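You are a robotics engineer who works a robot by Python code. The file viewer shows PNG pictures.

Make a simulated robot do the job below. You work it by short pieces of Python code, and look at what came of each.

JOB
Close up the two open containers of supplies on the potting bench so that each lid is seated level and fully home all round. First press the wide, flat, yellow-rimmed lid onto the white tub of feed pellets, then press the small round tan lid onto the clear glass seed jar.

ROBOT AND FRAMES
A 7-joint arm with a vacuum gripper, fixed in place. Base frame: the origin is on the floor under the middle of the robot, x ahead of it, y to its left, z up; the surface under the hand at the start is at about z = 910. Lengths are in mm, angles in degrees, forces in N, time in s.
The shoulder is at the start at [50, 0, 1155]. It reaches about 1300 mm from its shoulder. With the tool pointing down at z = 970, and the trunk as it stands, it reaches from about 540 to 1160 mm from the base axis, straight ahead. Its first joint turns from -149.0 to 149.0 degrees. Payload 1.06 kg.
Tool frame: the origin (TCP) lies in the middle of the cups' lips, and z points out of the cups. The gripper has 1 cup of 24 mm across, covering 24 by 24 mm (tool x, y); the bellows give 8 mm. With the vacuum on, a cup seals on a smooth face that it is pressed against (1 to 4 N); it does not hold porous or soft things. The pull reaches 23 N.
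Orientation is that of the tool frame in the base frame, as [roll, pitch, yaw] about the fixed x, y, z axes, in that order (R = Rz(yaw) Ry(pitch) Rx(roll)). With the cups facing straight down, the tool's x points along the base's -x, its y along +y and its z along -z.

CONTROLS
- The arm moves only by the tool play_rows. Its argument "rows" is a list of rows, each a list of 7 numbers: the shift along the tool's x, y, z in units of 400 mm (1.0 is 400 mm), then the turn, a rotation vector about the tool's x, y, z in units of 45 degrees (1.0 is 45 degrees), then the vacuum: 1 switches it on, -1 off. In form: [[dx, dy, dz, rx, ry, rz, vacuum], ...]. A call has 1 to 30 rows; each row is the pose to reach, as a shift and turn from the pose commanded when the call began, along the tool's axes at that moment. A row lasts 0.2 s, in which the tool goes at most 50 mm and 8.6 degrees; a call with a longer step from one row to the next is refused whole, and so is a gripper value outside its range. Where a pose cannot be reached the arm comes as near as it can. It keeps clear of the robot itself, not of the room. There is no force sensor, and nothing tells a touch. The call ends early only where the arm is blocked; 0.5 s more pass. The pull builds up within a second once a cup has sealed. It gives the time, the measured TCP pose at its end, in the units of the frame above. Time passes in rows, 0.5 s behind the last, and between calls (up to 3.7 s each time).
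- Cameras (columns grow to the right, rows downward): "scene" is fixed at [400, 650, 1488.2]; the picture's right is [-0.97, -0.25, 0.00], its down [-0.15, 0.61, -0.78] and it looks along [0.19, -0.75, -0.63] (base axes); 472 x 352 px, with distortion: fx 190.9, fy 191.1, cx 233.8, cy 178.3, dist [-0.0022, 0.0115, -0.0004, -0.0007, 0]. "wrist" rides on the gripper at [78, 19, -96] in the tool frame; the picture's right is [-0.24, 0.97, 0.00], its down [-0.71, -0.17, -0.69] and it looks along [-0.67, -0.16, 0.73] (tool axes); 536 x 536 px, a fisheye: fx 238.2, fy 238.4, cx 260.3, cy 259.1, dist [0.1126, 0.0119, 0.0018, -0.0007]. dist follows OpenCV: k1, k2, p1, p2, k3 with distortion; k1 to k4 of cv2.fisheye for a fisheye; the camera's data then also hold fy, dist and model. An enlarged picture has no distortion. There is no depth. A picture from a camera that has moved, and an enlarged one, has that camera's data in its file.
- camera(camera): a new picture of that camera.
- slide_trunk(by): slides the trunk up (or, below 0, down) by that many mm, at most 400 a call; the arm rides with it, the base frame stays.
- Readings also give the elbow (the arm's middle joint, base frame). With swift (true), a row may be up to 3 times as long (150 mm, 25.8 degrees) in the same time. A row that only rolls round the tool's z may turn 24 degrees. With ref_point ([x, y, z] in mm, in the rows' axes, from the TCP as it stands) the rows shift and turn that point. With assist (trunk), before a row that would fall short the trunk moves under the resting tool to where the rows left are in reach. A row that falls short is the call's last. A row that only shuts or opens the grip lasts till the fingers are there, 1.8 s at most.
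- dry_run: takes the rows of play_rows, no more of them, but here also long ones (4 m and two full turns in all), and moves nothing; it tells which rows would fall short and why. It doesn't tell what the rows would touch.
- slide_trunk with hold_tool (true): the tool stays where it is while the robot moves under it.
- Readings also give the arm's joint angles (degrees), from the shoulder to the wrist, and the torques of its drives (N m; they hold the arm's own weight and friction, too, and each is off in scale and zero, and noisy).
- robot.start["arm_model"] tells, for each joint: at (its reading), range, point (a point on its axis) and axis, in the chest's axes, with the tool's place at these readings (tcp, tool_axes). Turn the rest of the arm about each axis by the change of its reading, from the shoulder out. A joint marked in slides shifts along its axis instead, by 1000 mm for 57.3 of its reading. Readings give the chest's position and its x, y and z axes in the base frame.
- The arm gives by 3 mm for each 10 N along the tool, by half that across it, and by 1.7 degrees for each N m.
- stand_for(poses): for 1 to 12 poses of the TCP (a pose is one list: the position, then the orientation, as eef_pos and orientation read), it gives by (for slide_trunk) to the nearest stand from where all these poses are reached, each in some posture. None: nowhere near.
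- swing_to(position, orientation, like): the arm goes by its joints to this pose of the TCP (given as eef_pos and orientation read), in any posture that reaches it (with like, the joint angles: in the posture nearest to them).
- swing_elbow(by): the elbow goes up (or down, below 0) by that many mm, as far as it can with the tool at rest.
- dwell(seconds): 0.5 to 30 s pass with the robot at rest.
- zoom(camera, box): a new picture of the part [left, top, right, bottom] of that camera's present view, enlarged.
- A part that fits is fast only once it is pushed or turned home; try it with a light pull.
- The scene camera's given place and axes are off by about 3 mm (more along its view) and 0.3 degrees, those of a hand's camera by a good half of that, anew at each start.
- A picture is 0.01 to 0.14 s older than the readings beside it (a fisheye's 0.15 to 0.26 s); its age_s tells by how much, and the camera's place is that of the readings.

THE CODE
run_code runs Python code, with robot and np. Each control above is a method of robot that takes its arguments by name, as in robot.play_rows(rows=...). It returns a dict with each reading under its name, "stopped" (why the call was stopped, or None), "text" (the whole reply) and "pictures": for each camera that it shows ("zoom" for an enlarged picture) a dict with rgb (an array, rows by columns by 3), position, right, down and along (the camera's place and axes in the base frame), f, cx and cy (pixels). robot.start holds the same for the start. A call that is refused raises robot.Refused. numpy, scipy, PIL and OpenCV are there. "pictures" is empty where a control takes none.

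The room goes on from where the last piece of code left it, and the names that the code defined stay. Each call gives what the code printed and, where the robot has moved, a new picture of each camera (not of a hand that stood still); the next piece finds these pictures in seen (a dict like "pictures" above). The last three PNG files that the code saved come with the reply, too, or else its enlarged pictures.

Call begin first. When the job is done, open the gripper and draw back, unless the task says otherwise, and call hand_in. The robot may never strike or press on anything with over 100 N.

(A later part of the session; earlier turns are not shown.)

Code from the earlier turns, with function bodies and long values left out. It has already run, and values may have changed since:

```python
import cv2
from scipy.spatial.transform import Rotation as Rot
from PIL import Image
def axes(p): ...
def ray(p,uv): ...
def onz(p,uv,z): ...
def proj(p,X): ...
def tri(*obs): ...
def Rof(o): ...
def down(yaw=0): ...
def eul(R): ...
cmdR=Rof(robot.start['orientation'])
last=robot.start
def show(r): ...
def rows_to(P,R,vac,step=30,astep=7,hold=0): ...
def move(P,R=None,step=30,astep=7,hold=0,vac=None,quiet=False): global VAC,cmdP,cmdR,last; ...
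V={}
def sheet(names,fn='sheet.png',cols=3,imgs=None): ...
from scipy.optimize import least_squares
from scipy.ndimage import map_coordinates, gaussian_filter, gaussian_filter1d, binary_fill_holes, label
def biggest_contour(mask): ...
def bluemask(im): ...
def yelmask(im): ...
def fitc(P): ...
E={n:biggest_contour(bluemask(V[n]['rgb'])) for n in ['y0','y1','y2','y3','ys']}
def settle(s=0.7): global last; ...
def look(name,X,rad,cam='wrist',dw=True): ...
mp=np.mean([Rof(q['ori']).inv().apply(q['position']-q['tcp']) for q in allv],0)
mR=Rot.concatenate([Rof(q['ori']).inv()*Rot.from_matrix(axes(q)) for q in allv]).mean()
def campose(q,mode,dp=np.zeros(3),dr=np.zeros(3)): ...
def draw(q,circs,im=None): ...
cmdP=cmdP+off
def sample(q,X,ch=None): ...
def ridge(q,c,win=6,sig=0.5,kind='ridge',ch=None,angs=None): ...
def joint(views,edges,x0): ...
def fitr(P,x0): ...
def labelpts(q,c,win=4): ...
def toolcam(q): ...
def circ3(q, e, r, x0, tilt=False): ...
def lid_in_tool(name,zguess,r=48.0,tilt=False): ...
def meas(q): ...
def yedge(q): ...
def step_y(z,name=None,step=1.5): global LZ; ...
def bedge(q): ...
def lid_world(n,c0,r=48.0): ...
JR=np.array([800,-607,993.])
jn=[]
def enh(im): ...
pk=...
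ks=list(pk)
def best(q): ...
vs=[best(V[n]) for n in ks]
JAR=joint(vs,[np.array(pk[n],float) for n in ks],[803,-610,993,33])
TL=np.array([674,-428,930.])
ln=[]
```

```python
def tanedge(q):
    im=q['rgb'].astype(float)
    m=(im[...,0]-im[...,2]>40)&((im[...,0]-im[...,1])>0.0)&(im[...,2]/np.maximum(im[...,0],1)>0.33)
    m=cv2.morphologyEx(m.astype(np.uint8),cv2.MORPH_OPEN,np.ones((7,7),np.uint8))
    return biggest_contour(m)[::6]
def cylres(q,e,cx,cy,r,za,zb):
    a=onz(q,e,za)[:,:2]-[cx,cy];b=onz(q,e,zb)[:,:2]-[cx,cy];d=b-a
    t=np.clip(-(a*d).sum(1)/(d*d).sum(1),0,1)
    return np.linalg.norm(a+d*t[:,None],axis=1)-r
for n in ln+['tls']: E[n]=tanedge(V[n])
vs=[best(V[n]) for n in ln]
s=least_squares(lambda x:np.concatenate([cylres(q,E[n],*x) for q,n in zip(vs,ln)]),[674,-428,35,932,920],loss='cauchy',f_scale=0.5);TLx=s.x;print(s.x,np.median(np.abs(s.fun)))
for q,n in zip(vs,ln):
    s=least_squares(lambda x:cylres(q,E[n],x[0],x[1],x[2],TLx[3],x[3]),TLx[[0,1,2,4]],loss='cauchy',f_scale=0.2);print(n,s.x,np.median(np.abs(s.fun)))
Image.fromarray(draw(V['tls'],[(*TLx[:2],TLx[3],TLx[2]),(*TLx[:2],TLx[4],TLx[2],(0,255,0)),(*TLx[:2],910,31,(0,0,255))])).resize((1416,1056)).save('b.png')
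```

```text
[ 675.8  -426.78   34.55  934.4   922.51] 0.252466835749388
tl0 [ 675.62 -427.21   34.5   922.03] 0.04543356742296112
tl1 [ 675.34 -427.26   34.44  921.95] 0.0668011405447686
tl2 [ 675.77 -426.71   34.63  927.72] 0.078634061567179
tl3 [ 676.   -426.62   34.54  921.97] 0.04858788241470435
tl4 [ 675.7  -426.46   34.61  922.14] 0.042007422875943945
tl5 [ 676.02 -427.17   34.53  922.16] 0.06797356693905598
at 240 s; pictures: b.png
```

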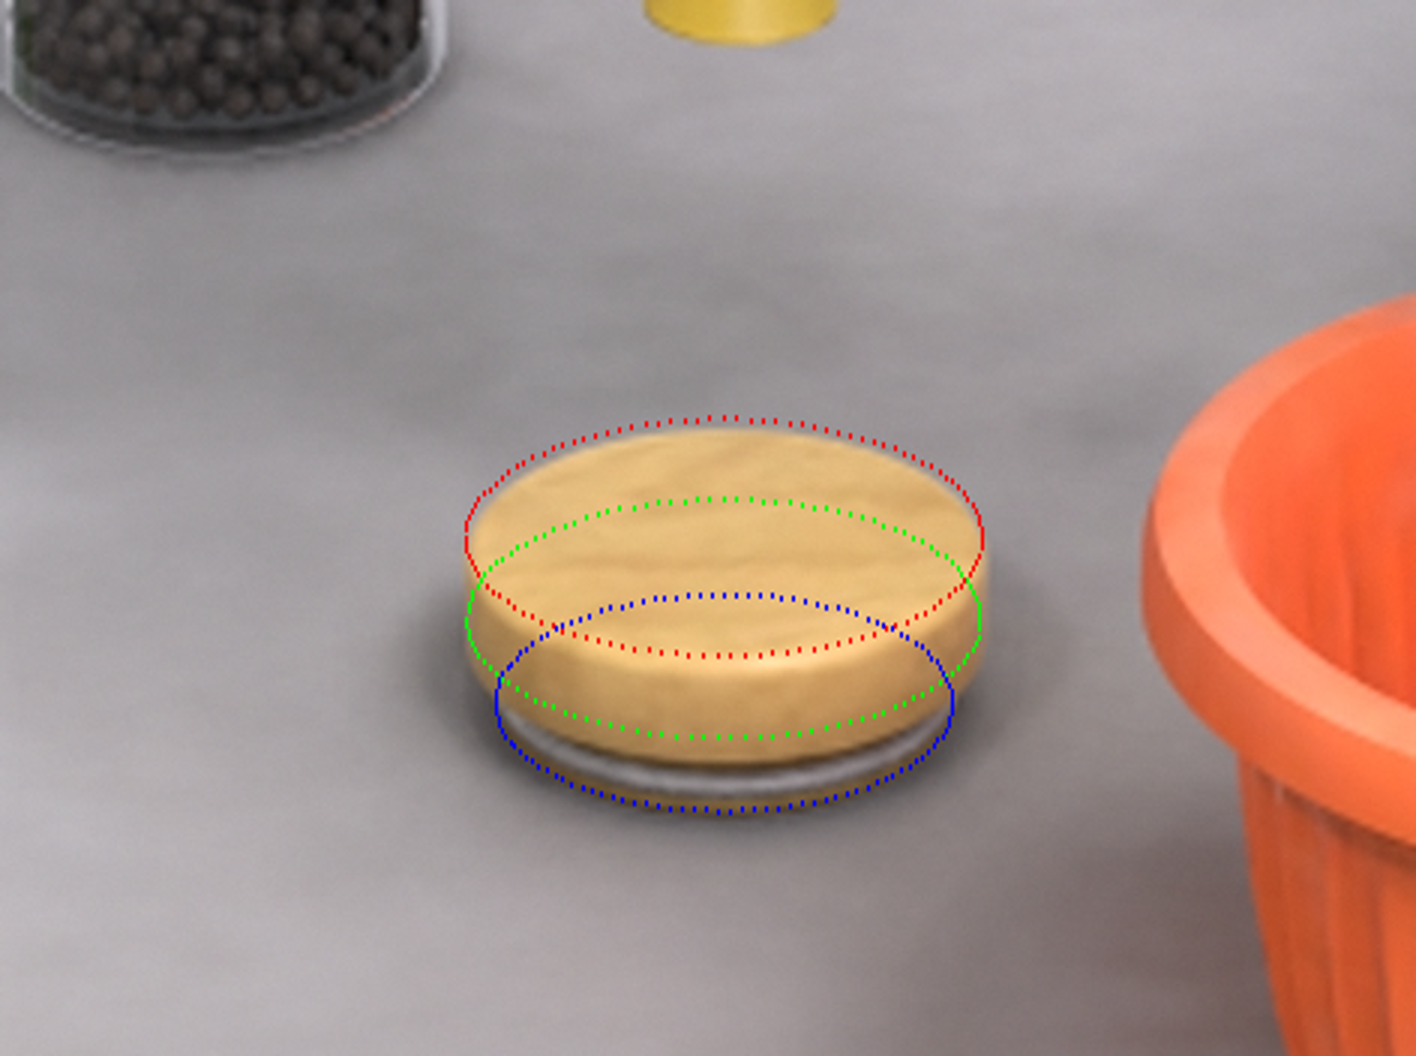

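```python
def tan_in_tool(n,zg,fixz=False):
    q=toolcam(V[n]);c=np.array([0,0,zg],float)
    # outline by radial search round the projected outline
    im=q['rgb'].astype(float);g=gaussian_filter(im[...,0]-im[...,2],0.8)
    for win in (30,8):
        a=np.linspace(0,2*np.pi,200);pts=np.vstack([proj(q,np.c_[c[0]+34.55*np.cos(a),c[1]+34.55*np.sin(a),z+0*a]) for z in (c[2]+0.6,c[2]+13)])
        h=cv2.convexHull(pts.astype(np.float32)).reshape(-1,2)[::2];m=h.mean(0)
        cupu=proj(q,[[0,0,-20]])[0]
        d=(h-m)/np.linalg.norm(h-m,axis=1)[:,None]
        keep=~((d[:,1]>0.5)&(np.abs(h[:,0]-cupu[0])<85));h=h[keep];d=d[keep]
        s=np.arange(-win,win,0.25);P=h[:,None]+d[:,None]*s[None,:,None]
        I=map_coordinates(g,[P[...,1],P[...,0]],order=1,mode='nearest');G=-gaussian_filter1d(I,4,axis=1,order=1)
        e=P[np.arange(len(h)),G.argmax(1)]
        if fixz:
            r=least_squares(lambda x:cylres(q,e,x[0],x[1],34.55,zg+0.6,zg+13),c[:2],loss='cauchy',f_scale=0.2);c[:2]=r.x
        else:
            r=least_squares(lambda x:cylres(q,e,x[0],x[1],34.55,x[2]+0.6,x[2]+13),c,loss='cauchy',f_scale=0.2);c=r.x
    return np.r_[c,np.median(np.abs(r.fun))]
print(tan_in_tool('tl5',75))
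TL=np.array([675.8,-426.9,930])
move([*TL[:2],960],down(23),step=12,quiet=True);look('tp0',TL,48);show(last);print(tan_in_tool('tp0',25))
move([*TL[:2],943],step=6,quiet=True);look('tp1',TL,48);show(last);print(tan_in_tool('tp1',8))
sheet(['tp0','tp1'])
```

```text
[-1.54 -0.54 74.31  0.04]
t 242.2 pos [676.4, -425.7, 960.4] ori [180.0, 0.1, -157.0] err [0.6 1.2 0.4] stop None
   q [34.2, 89.9, 7.9, 7.9, 0.1, -89.8, -57.3] tq [1.41, 22.67, 2.32, -0.3, -0.11, -0.16, 0.07] chest [0.4, 1.0, 1154.3]
[ 1.2  -1.19 24.71  0.04]
t 243.9 pos [675.6, -425.0, 942.3] ori [180.0, 0.1, -157.0] err [-0.2  1.9 -0.7] stop None
   q [34.3, 88.6, 7.9, 7.9, 0.1, -88.5, -57.3] tq [1.48, 22.7, 1.39, -1.01, -0.11, -0.16, 0.08] chest [0.4, 1.0, 1154.3]
[ 0.89 -1.39  7.65  0.04]
at 244 s; pictures: scene, wrist, sheet.png
```

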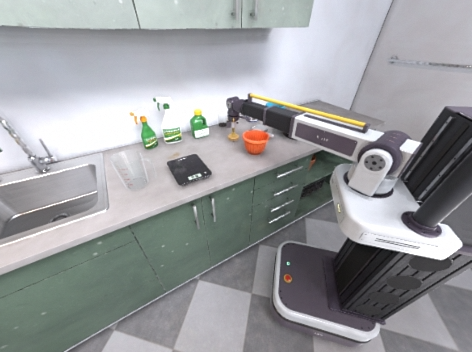

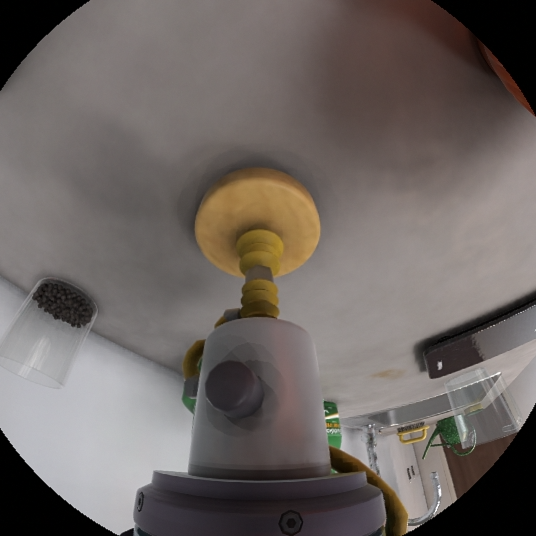

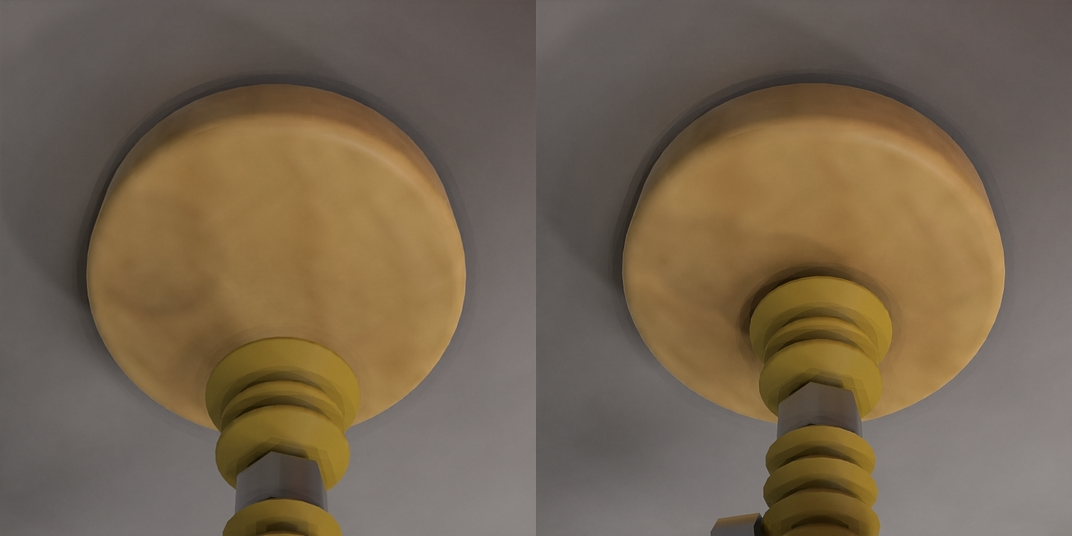

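```python
d=cmdR.apply([0.7,-1.0,0]);move(cmdP+d+[0,0,-3],quiet=True);look('tp2',TL,48);show(last);print(tan_in_tool('tp2',5))
```

```text
t 245.1 pos [674.0, -427.2, 939.9] ori [180.0, 0.1, -157.0] err [-1.55  0.89 -0.1 ] stop None
   q [34.4, 88.3, 7.9, 7.9, 0.1, -88.3, -57.4] tq [1.35, 22.66, 1.34, -1.07, -0.12, -0.17, 0.09] chest [0.4, 1.0, 1154.3]
[-0.25 -0.53  4.56  0.06]
at 245 s; pictures: scene, wrist, 451_zoom.png
```

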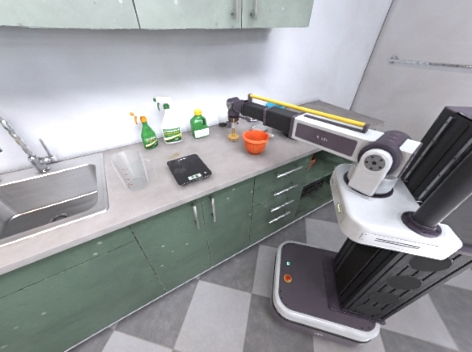

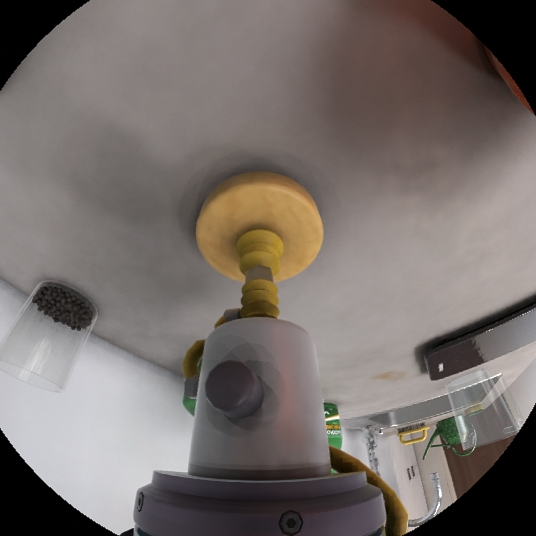

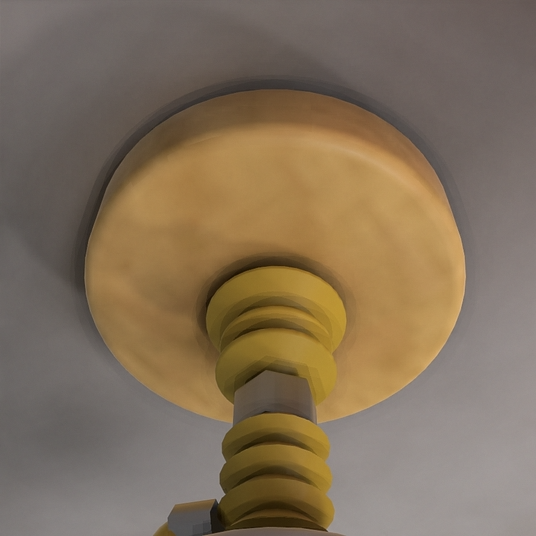

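```python
move([cmdP[0],cmdP[1],930.5],step=2.5,vac=1,quiet=True);settle(1.0);look('tp3',TL,48);show(last);print(tan_in_tool('tp3',-2))
move([cmdP[0],cmdP[1],965],step=6,quiet=True);settle(1.5);look('tp4',cmdP-[0,0,5],48);show(last);print(tan_in_tool('tp4',-1))
look('tp4s',cmdP-[0,0,8],42,'scene')
sheet(['tp4','tp4s'])
```

```text
t 247.7 pos [676.0, -426.7, 932.8] ori [-179.9, 0.1, -157.0] err [0.45 1.39 2.3 ] stop None
   q [34.4, 87.8, 8.0, 8.0, 0.1, -87.7, -57.4] tq [1.17, -0.26, 1.86, -0.52, -0.06, -0.2, 0.07] chest [-0.7, 0.2, 1155.4]
[-0.27 -0.55 -2.04  0.04]
t 251.5 pos [675.1, -428.8, 965.0] ori [180.0, 0.1, -157.0] err [-0.45 -0.71  0.  ] stop None
   q [34.5, 90.2, 7.9, 7.9, 0.1, -90.2, -57.5] tq [1.25, 5.14, 2.26, -0.31, -0.1, -0.15, 0.09] chest [0.3, 0.4, 1154.8]
[-0.25 -0.54 -1.6   0.06]
at 252 s; pictures: scene, wrist, sheet.png
```

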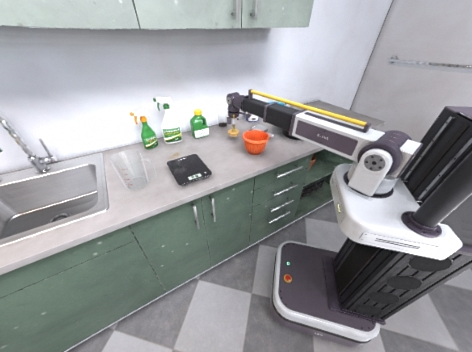

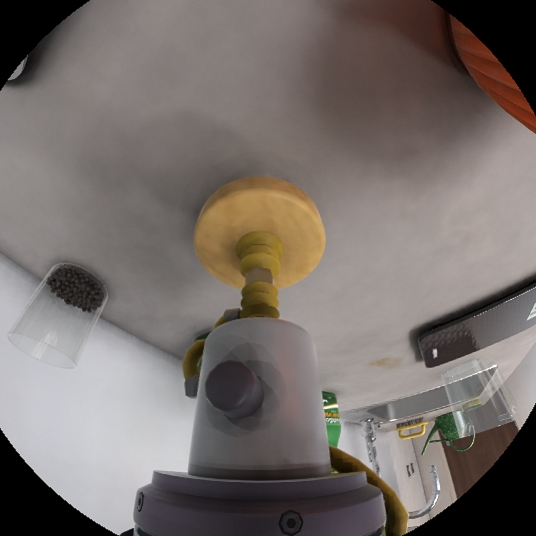

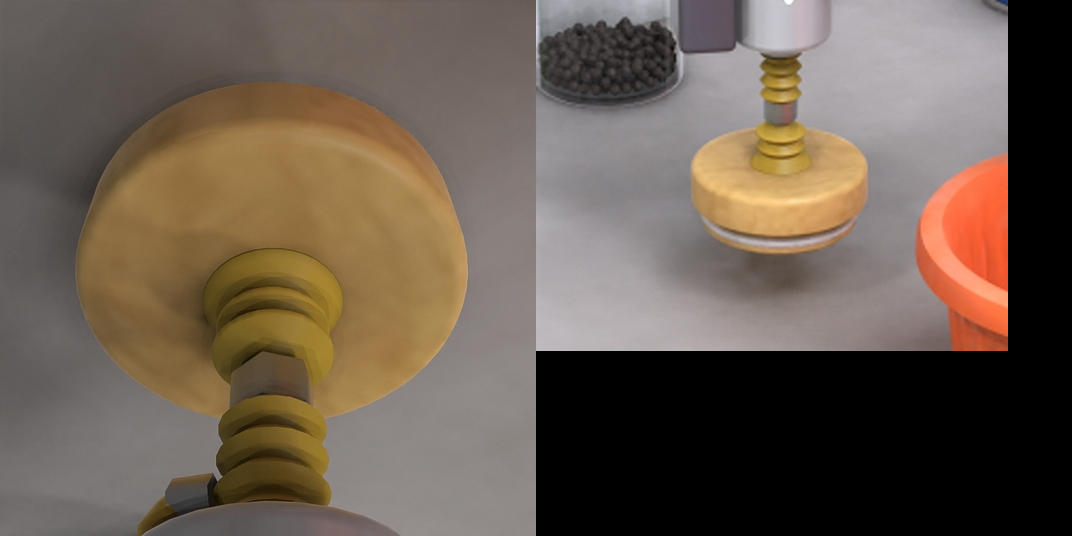

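```python
move([cmdP[0],cmdP[1],1075],step=20,quiet=True)
lo=cmdR.apply([-0.25,-0.54,0]);TG=JAR[:2]-lo[:2];print(TG)
move([TG[0]-15,TG[1]+15,1075],step=20,quiet=True)
move([*TG,1075],step=4,quiet=True)
q=look('jc0',JAR[:3],48);show(last);print(meas(q)[:2]-TG)
look('jc0w',cmdP+[0,0,90],170,'scene',dw=False)
sheet(0,imgs=[draw(best(q),[JAR],enh(q['rgb'])),V['jc0w']['rgb']])
```

```text
[ 802.65 -608.82]
t 258.9 pos [802.0, -609.3, 1075.3] ori [179.9, 0.1, -157.0] err [-0.65 -0.48  0.3 ] stop None
   q [39.0, 96.6, 14.1, 14.1, 0.1, -96.6, -62.0] tq [1.26, 6.96, 3.45, -0.21, -0.11, -0.18, 0.09] chest [0.3, 0.4, 1154.8]
[-0.54  0.09]
at 259 s; pictures: scene, wrist, sheet.png
```

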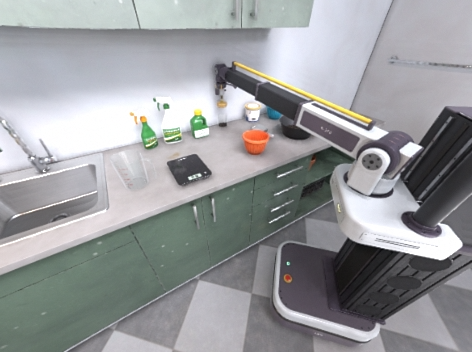

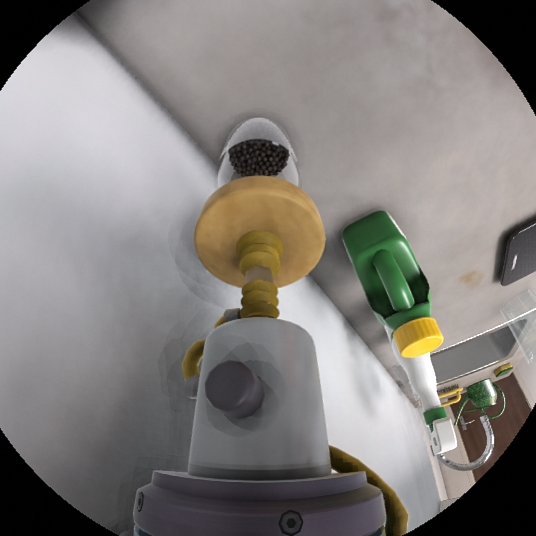

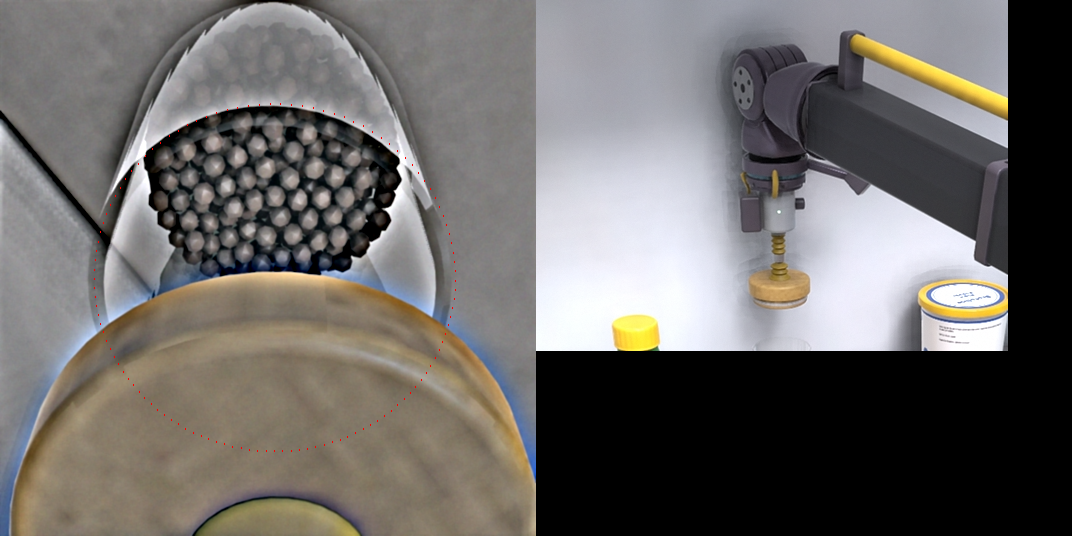

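```python
def jar_rel(n):
    q=V[n];b=best(q);m=meas(q)
    c=JAR.copy();cam=np.arctan2(*(b['position'][:2]-c[:2])[::-1]);an=cam+np.radians(np.linspace(-48,48,50))
    for win in (2,1):
        e=ridge(b,c,win,sig=0.25,kind='rise',angs=an);P=onz(b,e,JAR[2])
        s=least_squares(lambda x:np.hypot(P[:,0]-x[0],P[:,1]-x[1])-JAR[3],c[:2],loss='cauchy',f_scale=0.15);c[:2]=s.x
    l=tan_in_tool(n+'L',-0.3)
    Rt=Rot.from_matrix(axes(b))*mR.inv();T=b['position']-Rt.apply(mp)
    Lw=T+Rt.apply([l[0],l[1],l[2]+24])
    print(n,'jar',c[:2],'res %.2f'%np.median(np.abs(s.fun)),'lid tool',l,'plug end',Lw,'jar-lid',c[:2]-Lw[:2],'meas-TG',m[:2]-TG)
    return c[:2]-Lw[:2]
look('jc0L',cmdP-[0,0,5],48,dw=False);jar_rel('jc0')
for z in (1055,1040,1030):
    move([cmdP[0],cmdP[1],z],step=6,quiet=True);n='jc%d'%z;look(n,JAR[:3],48);look(n+'L',cmdP-[0,0,5],48,dw=False);jar_rel(n)
look('jcs',JAR[:3],45,'scene',dw=False)
sheet(0,imgs=[draw(best(V[n]),[JAR],enh(V[n]['rgb'])) for n in ('jc1040','jc1030')]+[V['jcs']['rgb']])
```

```text
jc0 jar [ 803.61 -610.11] res 0.02 lid tool [-0.3  -0.54 -0.58  0.08] plug end [ 802.63 -609.06 1052.  ] jar-lid [ 0.99 -1.05] meas-TG [-0.54  0.09]
jc1055 jar [ 802.69 -609.24] res 0.01 lid tool [-0.27 -0.53 -0.49  0.07] plug end [ 802.24 -609.03 1033.25] jar-lid [ 0.45 -0.21] meas-TG [-0.9   0.13]
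jc1040 jar [ 802.73 -610.3 ] res 0.01 lid tool [-0.26 -0.53 -0.38  0.06] plug end [ 802.15 -609.84 1018.48] jar-lid [ 0.58 -0.46] meas-TG [-0.96 -0.66]
jc1030 jar [ 803.55 -609.34] res 0.00 lid tool [-0.28 -0.53 -0.29  0.06] plug end [ 802.87 -608.77 1008.5 ] jar-lid [ 0.68 -0.57] meas-TG [-0.27  0.41]
at 264 s; pictures: scene, wrist, sheet.png
```

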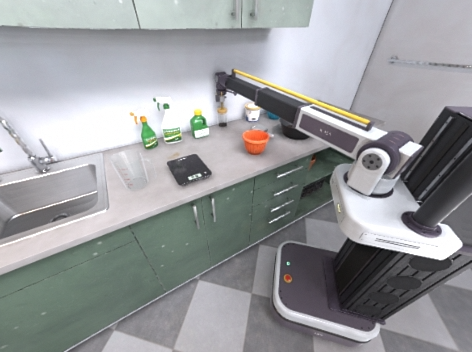

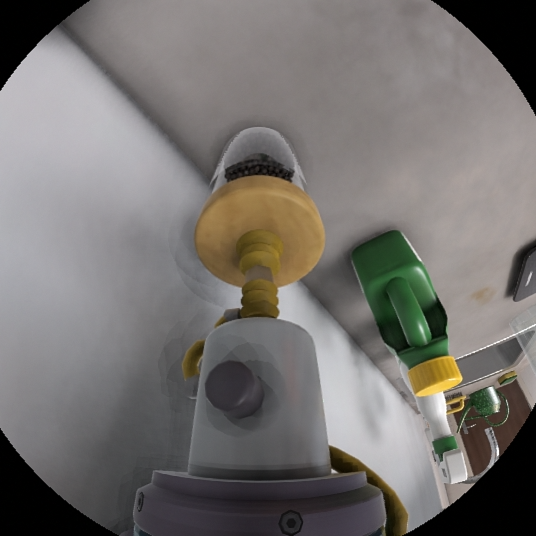

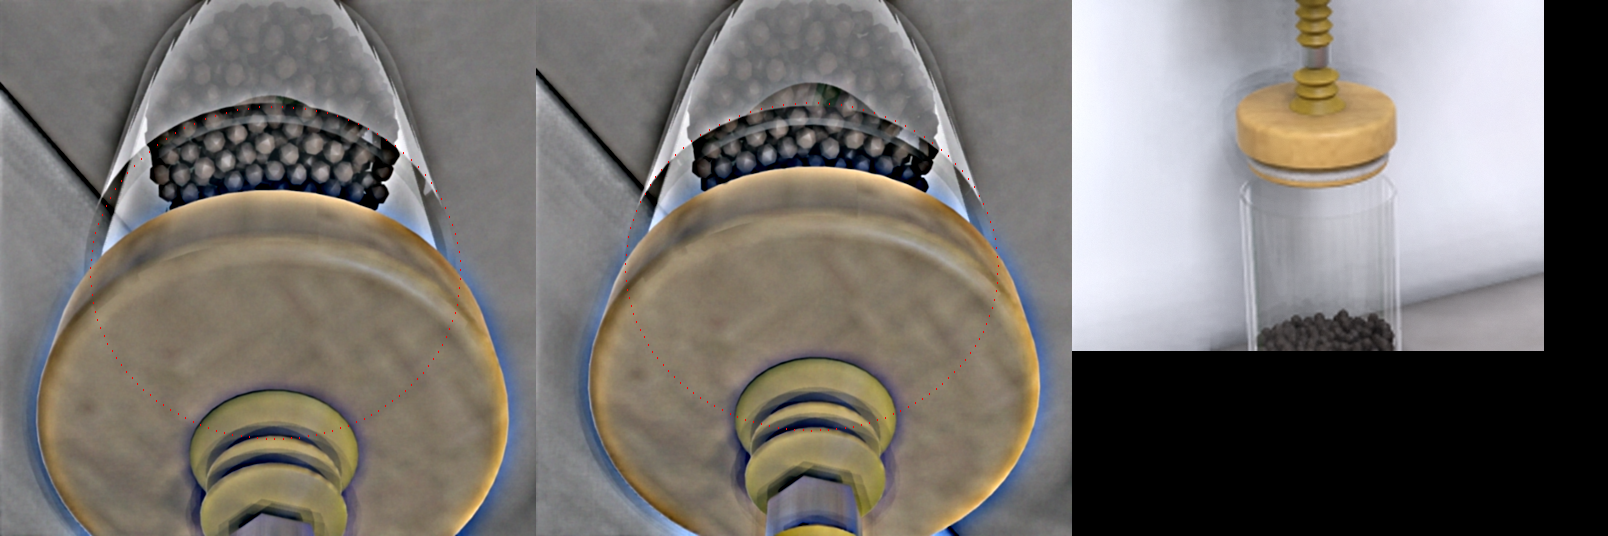

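```python
show(last)
move([cmdP[0]+0.65,cmdP[1]-0.55,1025],step=3,quiet=True);n='jc1025';look(n,JAR[:3],48);look(n+'L',cmdP-[0,0,5],48,dw=False);jar_rel(n);show(last)
look('jcs2',JAR[:3],45,'scene',dw=False)
sheet(0,imgs=[draw(best(V[n]),[JAR],enh(V[n]['rgb'])),V['jcs2']['rgb']])
```

```text
t 263.7 pos [802.3, -609.2, 1032.5] ori [179.9, 0.1, -157.0] err [-0.35 -0.38  2.5 ] stop None
   q [39.0, 94.1, 14.0, 14.0, 0.1, -94.1, -62.1] tq [1.39, 6.82, 2.96, -0.39, -0.14, -0.17, 0.09] chest [0.3, 0.4, 1154.8]
jc1025 jar [ 803.24 -609.72] res 0.01 lid tool [-0.26 -0.52 -0.25  0.05] plug end [ 804.69 -608.55 1001.12] jar-lid [-1.44 -1.17] meas-TG [1.57 0.61]
t 265.2 pos [804.4, -608.4, 1024.3] ori [179.9, 0.1, -157.0] err [ 1.1   0.97 -0.7 ] stop None
   q [38.9, 93.7, 14.1, 14.1, 0.1, -93.7, -62.0] tq [1.29, 6.84, 2.96, -0.24, -0.11, -0.15, 0.07] chest [0.3, 0.4, 1154.8]
at 265 s; pictures: scene, wrist, sheet.png
```

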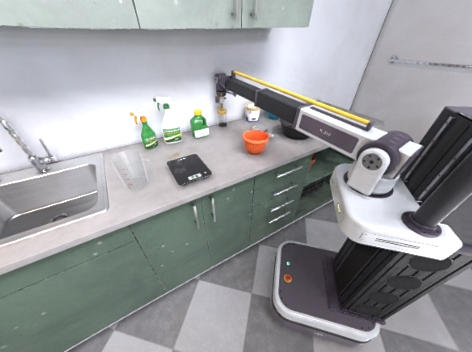

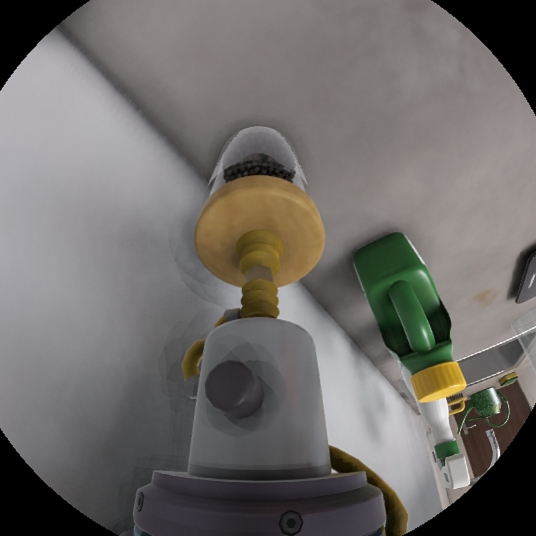

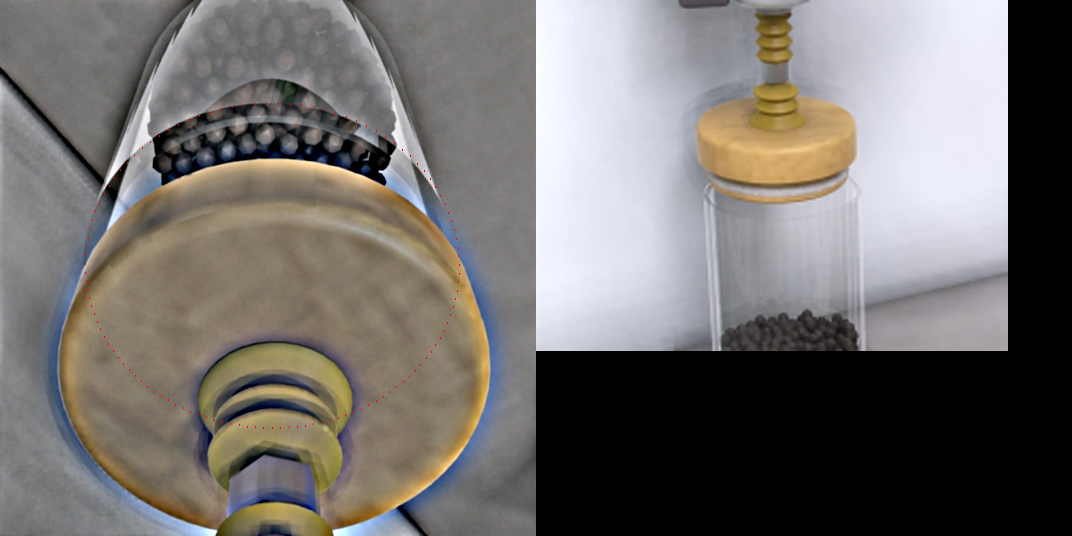

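```python
e=np.array([-1.44,-1.17])
for k in range(6):
    move([cmdP[0]+0.7*e[0],cmdP[1]+0.7*e[1],1023.5],quiet=True);n='jd%d'%k;look(n,JAR[:3],48);look(n+'L',cmdP-[0,0,5],48,dw=False);e=jar_rel(n);print('    cmd',cmdP,last['joint angles'])
    if np.linalg.norm(e)<0.5: break
look('jcs3',JAR[:3],45,'scene',dw=False)
sheet(0,imgs=[draw(best(V[n]),[JAR],enh(V[n]['rgb'])),V['jcs3']['rgb']])
```

```text
jd0 jar [ 804.2  -609.65] res 0.02 lid tool [-0.27 -0.52 -0.16  0.07] plug end [ 804.62 -609.67  999.73] jar-lid [-0.42  0.02] meas-TG [ 1.5  -0.51]
    cmd [ 802.29 -610.19 1023.5 ] [39.0, 93.7, 14.1, 14.1, 0.1, -93.6, -62.0]
at 266 s; pictures: scene, wrist, sheet.png
```

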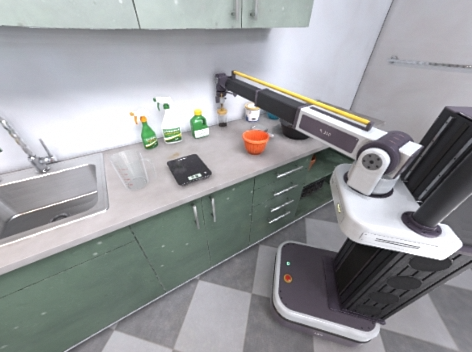

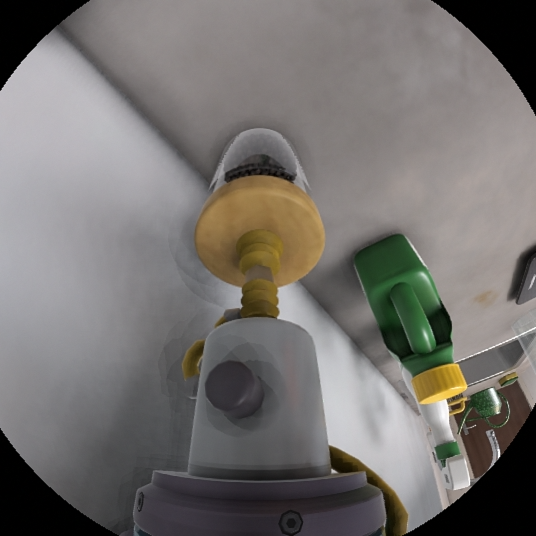

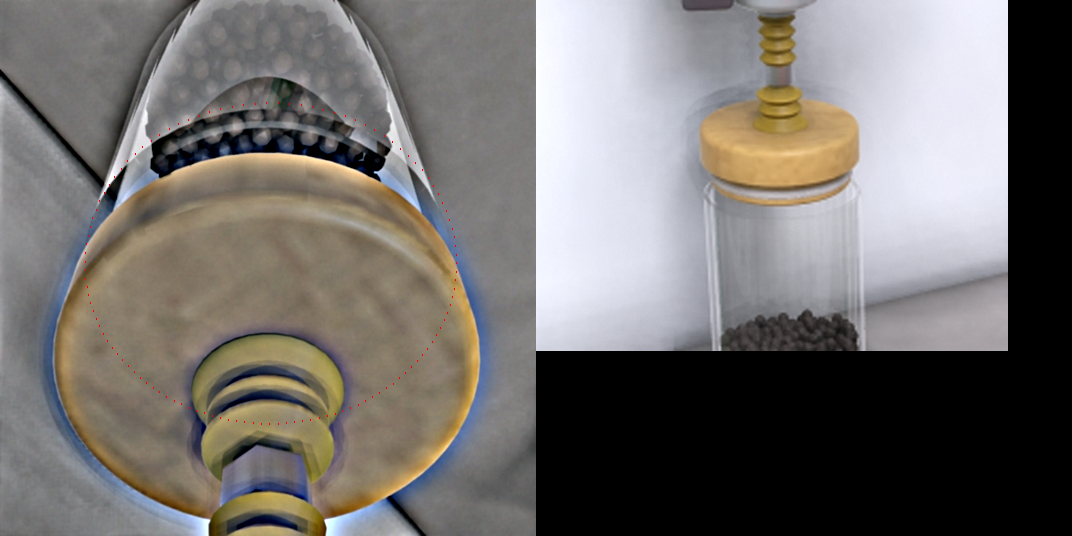

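```python
def tedge(q):
    im=q['rgb'].astype(float);y=im[...,0]-im[...,2];out=[]
    for c in (178,205,290,312):
        col=gaussian_filter1d(y[:,c-2:c+3].mean(1),0.8)
        k=np.where(col[80:260]>35)[0].min()+80
        out.append(k-(col[k]-35)/(col[k]-col[k-1]))
    return np.array(out)
TZ=-0.2
def step_j(z,name=None,step=1.5):
    global TZ
    move([cmdP[0],cmdP[1],z],step=step,quiet=True)
    n=name or 'js%d'%z
    q=look(n,cmdP*[1,1,0]+[0,0,max(z,1008)-5],48);m=meas(q)
    l=tan_in_tool(n,TZ);TZ=float(np.clip(l[2],-8.5,0.5))
    s=look(n+'S',JAR[:3],45,'scene',dw=False)
    print('cmd',z,'meas',m,'lag %.1f'%(m[2]-z),'lid',l,'top %.1f'%(m[2]-l[2]),'tq',last['joint torques'][:2],'edge',tedge(s))
print(tedge(V['jcs3']),V['jcs3']['f']/1410)
for z in (1021,1019,1017,1015,1013): step_j(z)
sheet(['js1017S','js1013S','js1013'])
```

```text
[111.48 102.44 102.48 111.89] 2.1411347517730497
cmd 1021 meas [ 802.55 -609.35 1021.42] lag 0.4 lid [-0.28 -0.53 -0.14  0.06] top 1021.6 tq [1.53, 6.95] edge [116.57 107.26 107.41 116.7 ]
cmd 1019 meas [ 802.93 -609.17 1018.94] lag -0.1 lid [-0.28 -0.54 -0.08  0.05] top 1019.0 tq [1.39, 6.92] edge [123.23 113.82 113.41 122.52]
cmd 1017 meas [ 802.86 -608.55 1017.69] lag 0.7 lid [-0.27 -0.53 -0.06  0.08] top 1017.7 tq [1.47, 6.91] edge [126.72 117.21 116.72 125.74]
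cmd 1015 meas [ 802.41 -609.03 1015.47] lag 0.5 lid [-0.27 -0.53 -0.03  0.06] top 1015.5 tq [1.44, 6.88] edge [132.19 122.52 122.09 131.08]
cmd 1013 meas [ 803.11 -608.75 1012.74] lag -0.3 lid [-0.28 -0.55  0.01  0.08] top 1012.7 tq [1.45, 6.89] edge [137.99 127.91 127.52 136.57]
at 273 s; pictures: scene, wrist, sheet.png
```

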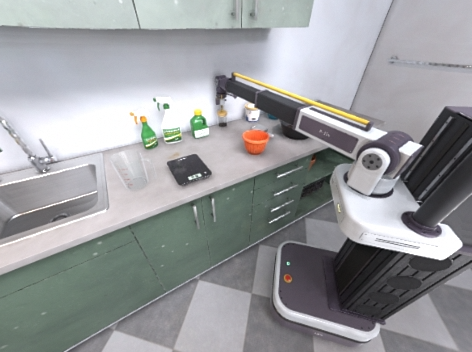

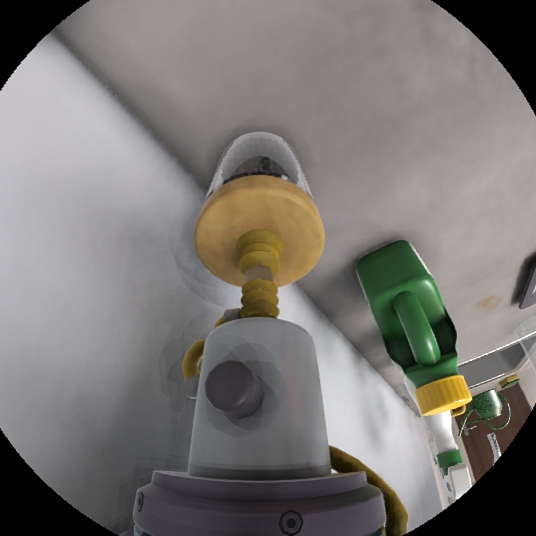

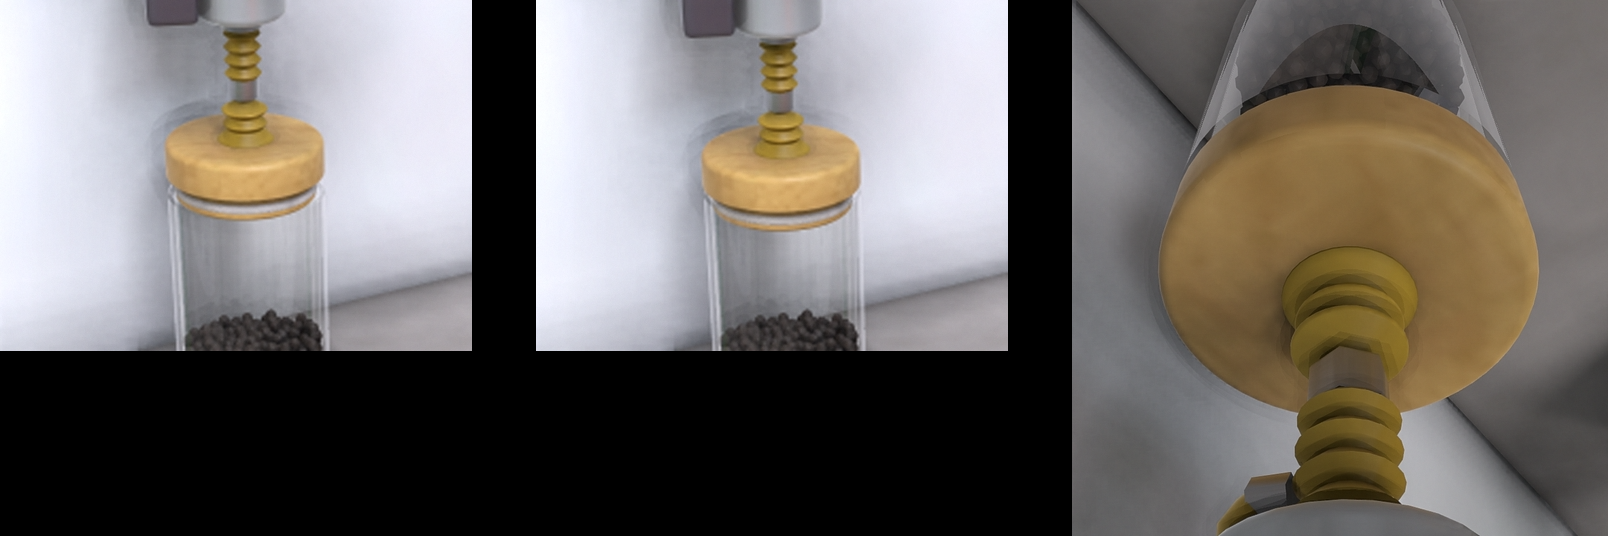

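```python
for z in (1011,1009,1007,1005,1003,1000,997,994): step_j(z)
sheet(['js1009S','js994S','js994'])
```

```text
cmd 1011 meas [ 802.6  -609.56 1012.16] lag 1.2 lid [-0.27 -0.54  0.03  0.07] top 1012.1 tq [1.46, 6.89] edge [140.56 130.52 129.89 139.01]
cmd 1009 meas [ 802.78 -609.14 1008.84] lag -0.2 lid [-0.29 -0.5  -0.03  0.07] top 1008.9 tq [1.9, 5.94] edge [145.07 134.9  133.78 142.56]
cmd 1007 meas [ 802.99 -608.83 1008.55] lag 1.5 lid [-0.28 -0.54 -0.48  0.06] top 1009.0 tq [2.05, 2.89] edge [145.47 135.15 134.02 142.82]
cmd 1005 meas [ 801.64 -608.87 1007.94] lag 2.9 lid [-0.26 -0.53 -1.46  0.07] top 1009.4 tq [2.72, -0.53] edge [145.59 135.09 133.88 142.66]
cmd 1003 meas [ 802.48 -609.45 1008.13] lag 5.1 lid [-0.27 -0.52 -2.44  0.08] top 1010.6 tq [1.79, -0.21] edge [145.61 135.18 134.01 142.79]
cmd 1000 meas [ 803.24 -609.39 1005.47] lag 5.5 lid [-0.28 -0.53 -4.06  0.08] top 1009.5 tq [2.07, -3.62] edge [145.68 135.23 133.99 142.79]
cmd 997 meas [ 803.3  -609.72 1004.45] lag 7.5 lid [-0.25 -0.53 -5.62  0.08] top 1010.1 tq [2.75, -4.71] edge [145.71 135.28 134.02 142.79]
cmd 994 meas [ 802.5  -608.98 1001.59] lag 7.6 lid [-0.25 -0.53 -7.42  0.08] top 1009.0 tq [1.87, -6.52] edge [145.95 135.35 134.01 142.71]
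at 284 s; pictures: scene, wrist, sheet.png
```

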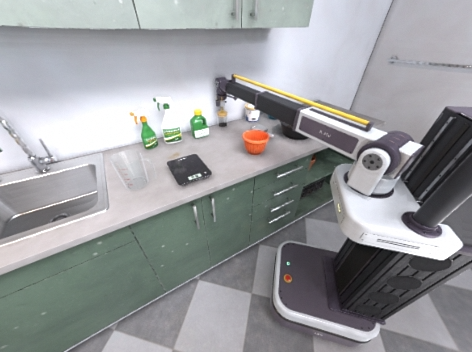

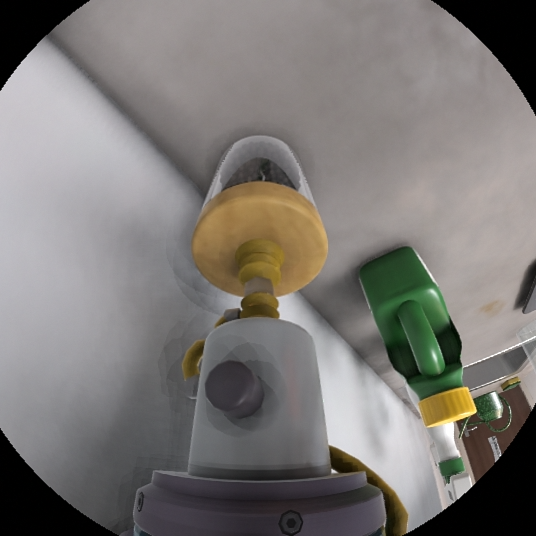

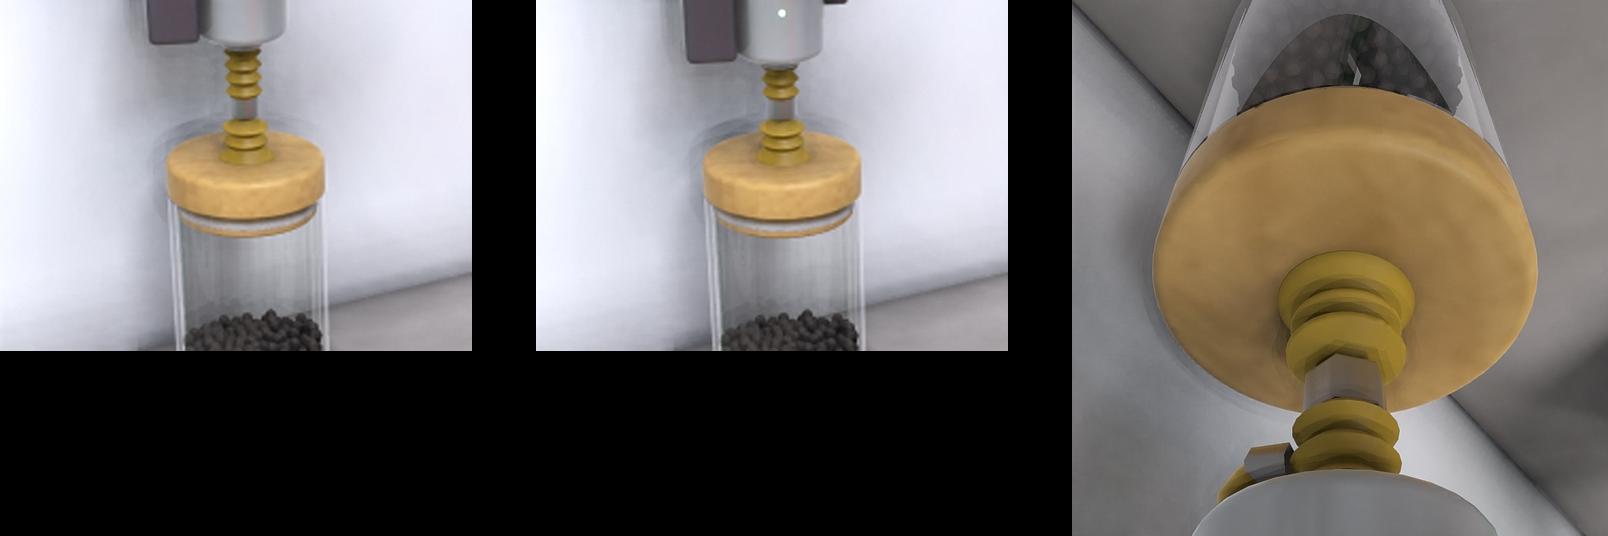

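```python
for z in (991,988,985,982): step_j(z)
sheet(['js982S','js982'])
```

```text
cmd 991 meas [ 801.91 -609.83 1000.91] lag 9.9 lid [-0.25 -0.52 -8.78  0.1 ] top 1009.7 tq [0.92, -11.71] edge [146.03 135.48 134.11 142.78]
cmd 988 meas [ 801.84 -609.75 1000.83] lag 12.8 lid [-0.24 -0.53 -8.9   0.09] top 1009.7 tq [1.58, -15.77] edge [146.24 135.62 134.15 142.75]
cmd 985 meas [ 801.92 -609.83 1000.65] lag 15.7 lid [-0.26 -0.5  -9.01  0.09] top 1009.7 tq [1.31, -22.32] edge [146.2  135.57 134.16 142.85]
cmd 982 meas [ 802.14 -608.94 1000.54] lag 18.5 lid [-0.25 -0.49 -9.14  0.08] top 1009.7 tq [2.78, -28.18] edge [146.42 135.67 134.2  142.77]
at 290 s; pictures: scene, wrist, sheet.png
```

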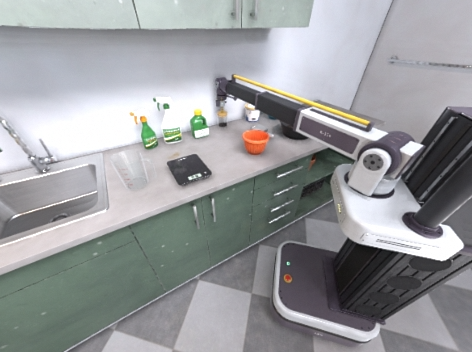

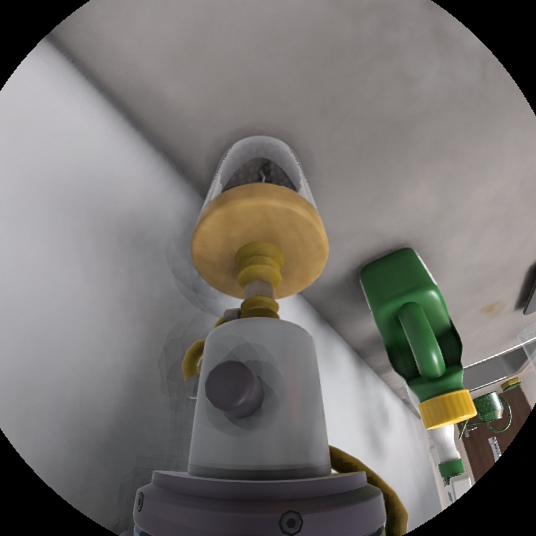

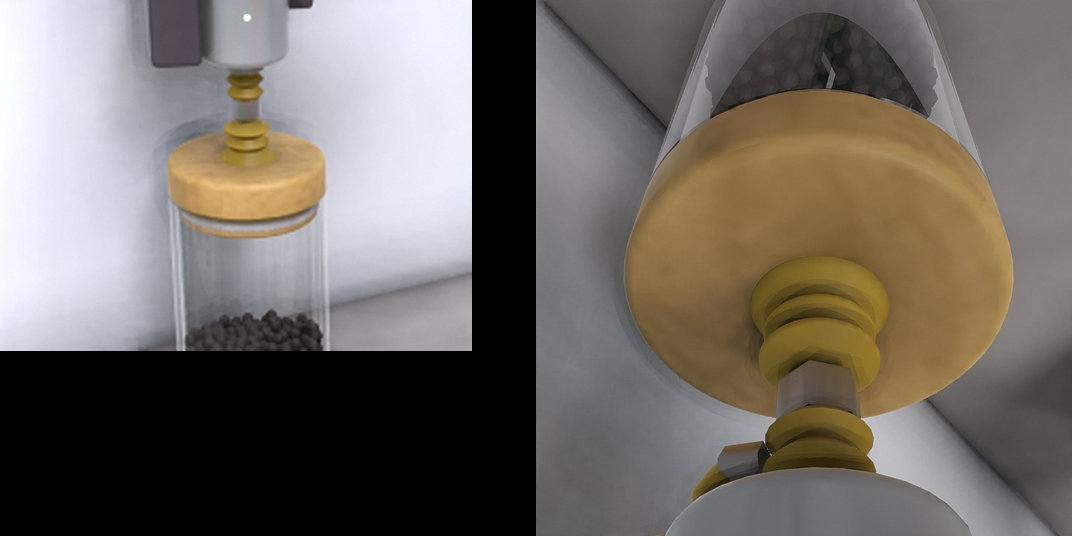

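```python
def shift(a,b,box):
    A=a['rgb'].astype(np.float32).mean(2);B=b['rgb'].astype(np.float32).mean(2)
    t=A[box[1]:box[3],box[0]:box[2]];r=cv2.matchTemplate(B,t,cv2.TM_CCOEFF_NORMED);_,v,_,l=cv2.minMaxLoc(r);return l[0]-box[0],l[1]-box[1],round(v,2)
for z in (995,1002,1006):
    step_j(z,'ju%d'%z,step=3);print('    seeds',shift(V['js982S'],V['ju%dS'%z],(190,305,320,340)),'lid',shift(V['js982S'],V['ju%dS'%z],(165,175,330,240)))
sheet(['js982S','ju1006S'])
```

```text
cmd 995 meas [ 802.15 -609.52 1001.  ] lag 6.0 lid [-0.25 -0.54 -8.54  0.08] top 1009.5 tq [3.86, -3.94] edge [146.31 135.58 134.04 142.52]
    seeds (0, 0, 1.0) lid (0, 0, 1.0)
cmd 1002 meas [ 802.28 -609.87 1002.12] lag 0.1 lid [-0.24 -0.55 -7.49  0.07] top 1009.6 tq [2.31, 5.7] edge [146.59 135.12 133.34 141.45]
    seeds (1, -1, 0.99) lid (1, -1, 0.99)
cmd 1006 meas [ 801.76 -609.36 1003.58] lag -2.4 lid [-0.25 -0.53 -6.09  0.08] top 1009.7 tq [1.4, 9.23] edge [144.6  133.5  131.75 139.92]
    seeds (1, -2, 0.99) lid (1, -2, 0.98)
at 296 s; pictures: scene, wrist, sheet.png
```

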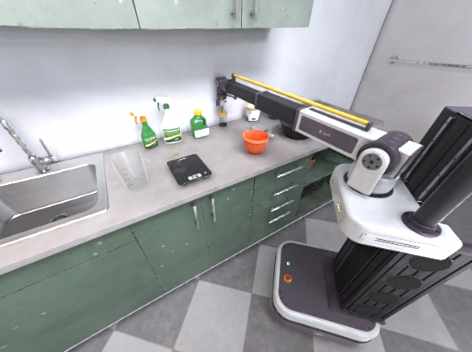

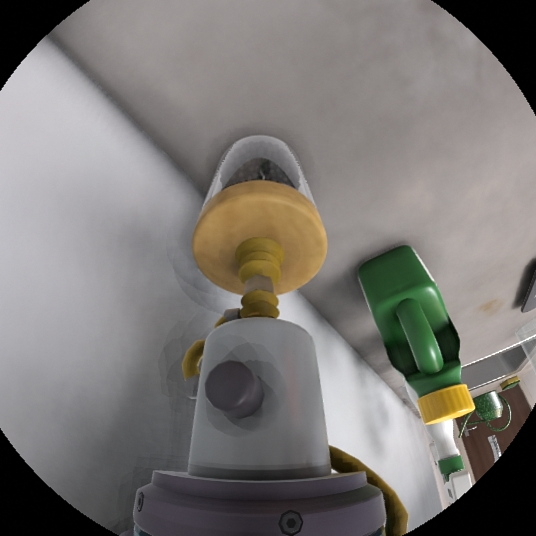

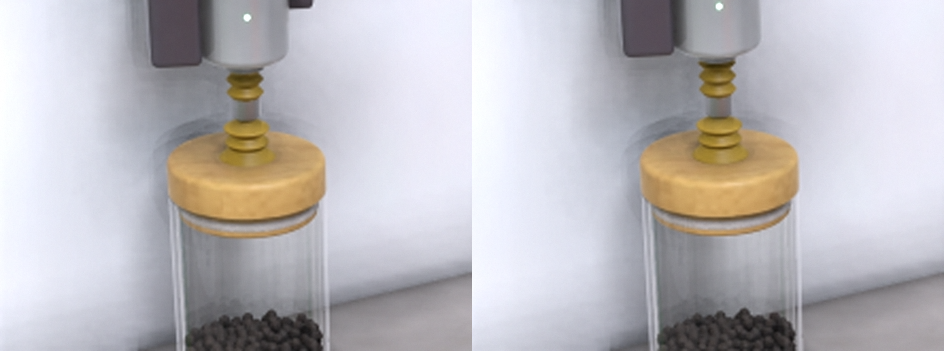

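```python
for z in (1010,1004,996,988):
    step_j(z,'jv%d'%z,step=2);print('    seeds',shift(V['js982S'],V['jv%dS'%z],(190,305,320,340)),'lid',shift(V['js982S'],V['jv%dS'%z],(165,175,330,240)))
move([cmdP[0],cmdP[1],998],step=3,quiet=True)
move([cmdP[0],cmdP[1],998.2],vac=-1,quiet=True);settle(1.5)
move([cmdP[0],cmdP[1],1014],step=2,quiet=True);settle(0.8)
move([cmdP[0],cmdP[1],1040],step=5,quiet=True)
q=look('jr',JAR[:3],45,'scene');print(tedge(q),'seeds',shift(V['js982S'],q,(190,305,320,340)),'lid',shift(V['js982S'],q,(165,175,330,240)));show(last)
look('jrw',JAR[:3]+[0,0,5],50)
sheet(['jv1010S','jr','jrw'])
```

```text
cmd 1010 meas [ 801.54 -610.28 1009.07] lag -0.9 lid [-0.27 -0.53 -4.35  0.07] top 1013.4 tq [1.22, 9.27] edge [138.82 127.39 125.28 133.2 ]
    seeds (2, -8, 0.98) lid (2, -9, 0.99)
cmd 1004 meas [ 801.99 -609.34 1006.84] lag 2.8 lid [-0.25 -0.56 -3.52  0.07] top 1010.4 tq [1.45, 4.0] edge [146.16 135.44 133.79 142.28]
    seeds (0, 0, 1.0) lid (0, 0, 0.99)
cmd 996 meas [ 802.01 -610.02 1004.27] lag 8.3 lid [-0.25 -0.54 -5.57  0.08] top 1009.8 tq [1.44, -8.3] edge [146.33 135.47 133.87 142.36]
    seeds (0, 0, 0.99) lid (0, 0, 0.99)
cmd 988 meas [ 802.24 -609.68 1000.91] lag 12.9 lid [-0.24 -0.53 -8.91  0.1 ] top 1009.8 tq [1.21, -16.57] edge [146.57 135.67 133.94 142.38]
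    seeds (0, 0, 0.99) lid (0, 0, 0.99)
[146.46 135.66 134.03 142.34] seeds (0, 0, 0.99) lid (0, 0, 0.98)
t 311.2 pos [801.2, -610.1, 1039.6] ori [-180.0, 0.1, -157.0] err [-1.09  0.09 -0.4 ] stop None
   q [39.1, 94.6, 14.0, 14.0, 0.1, -94.5, -62.1] tq [1.31, 28.88, 5.24, 1.73, -0.12, -0.16, 0.06] chest [1.1, 0.5, 1155.7]
at 312 s; pictures: scene, wrist, sheet.png
```

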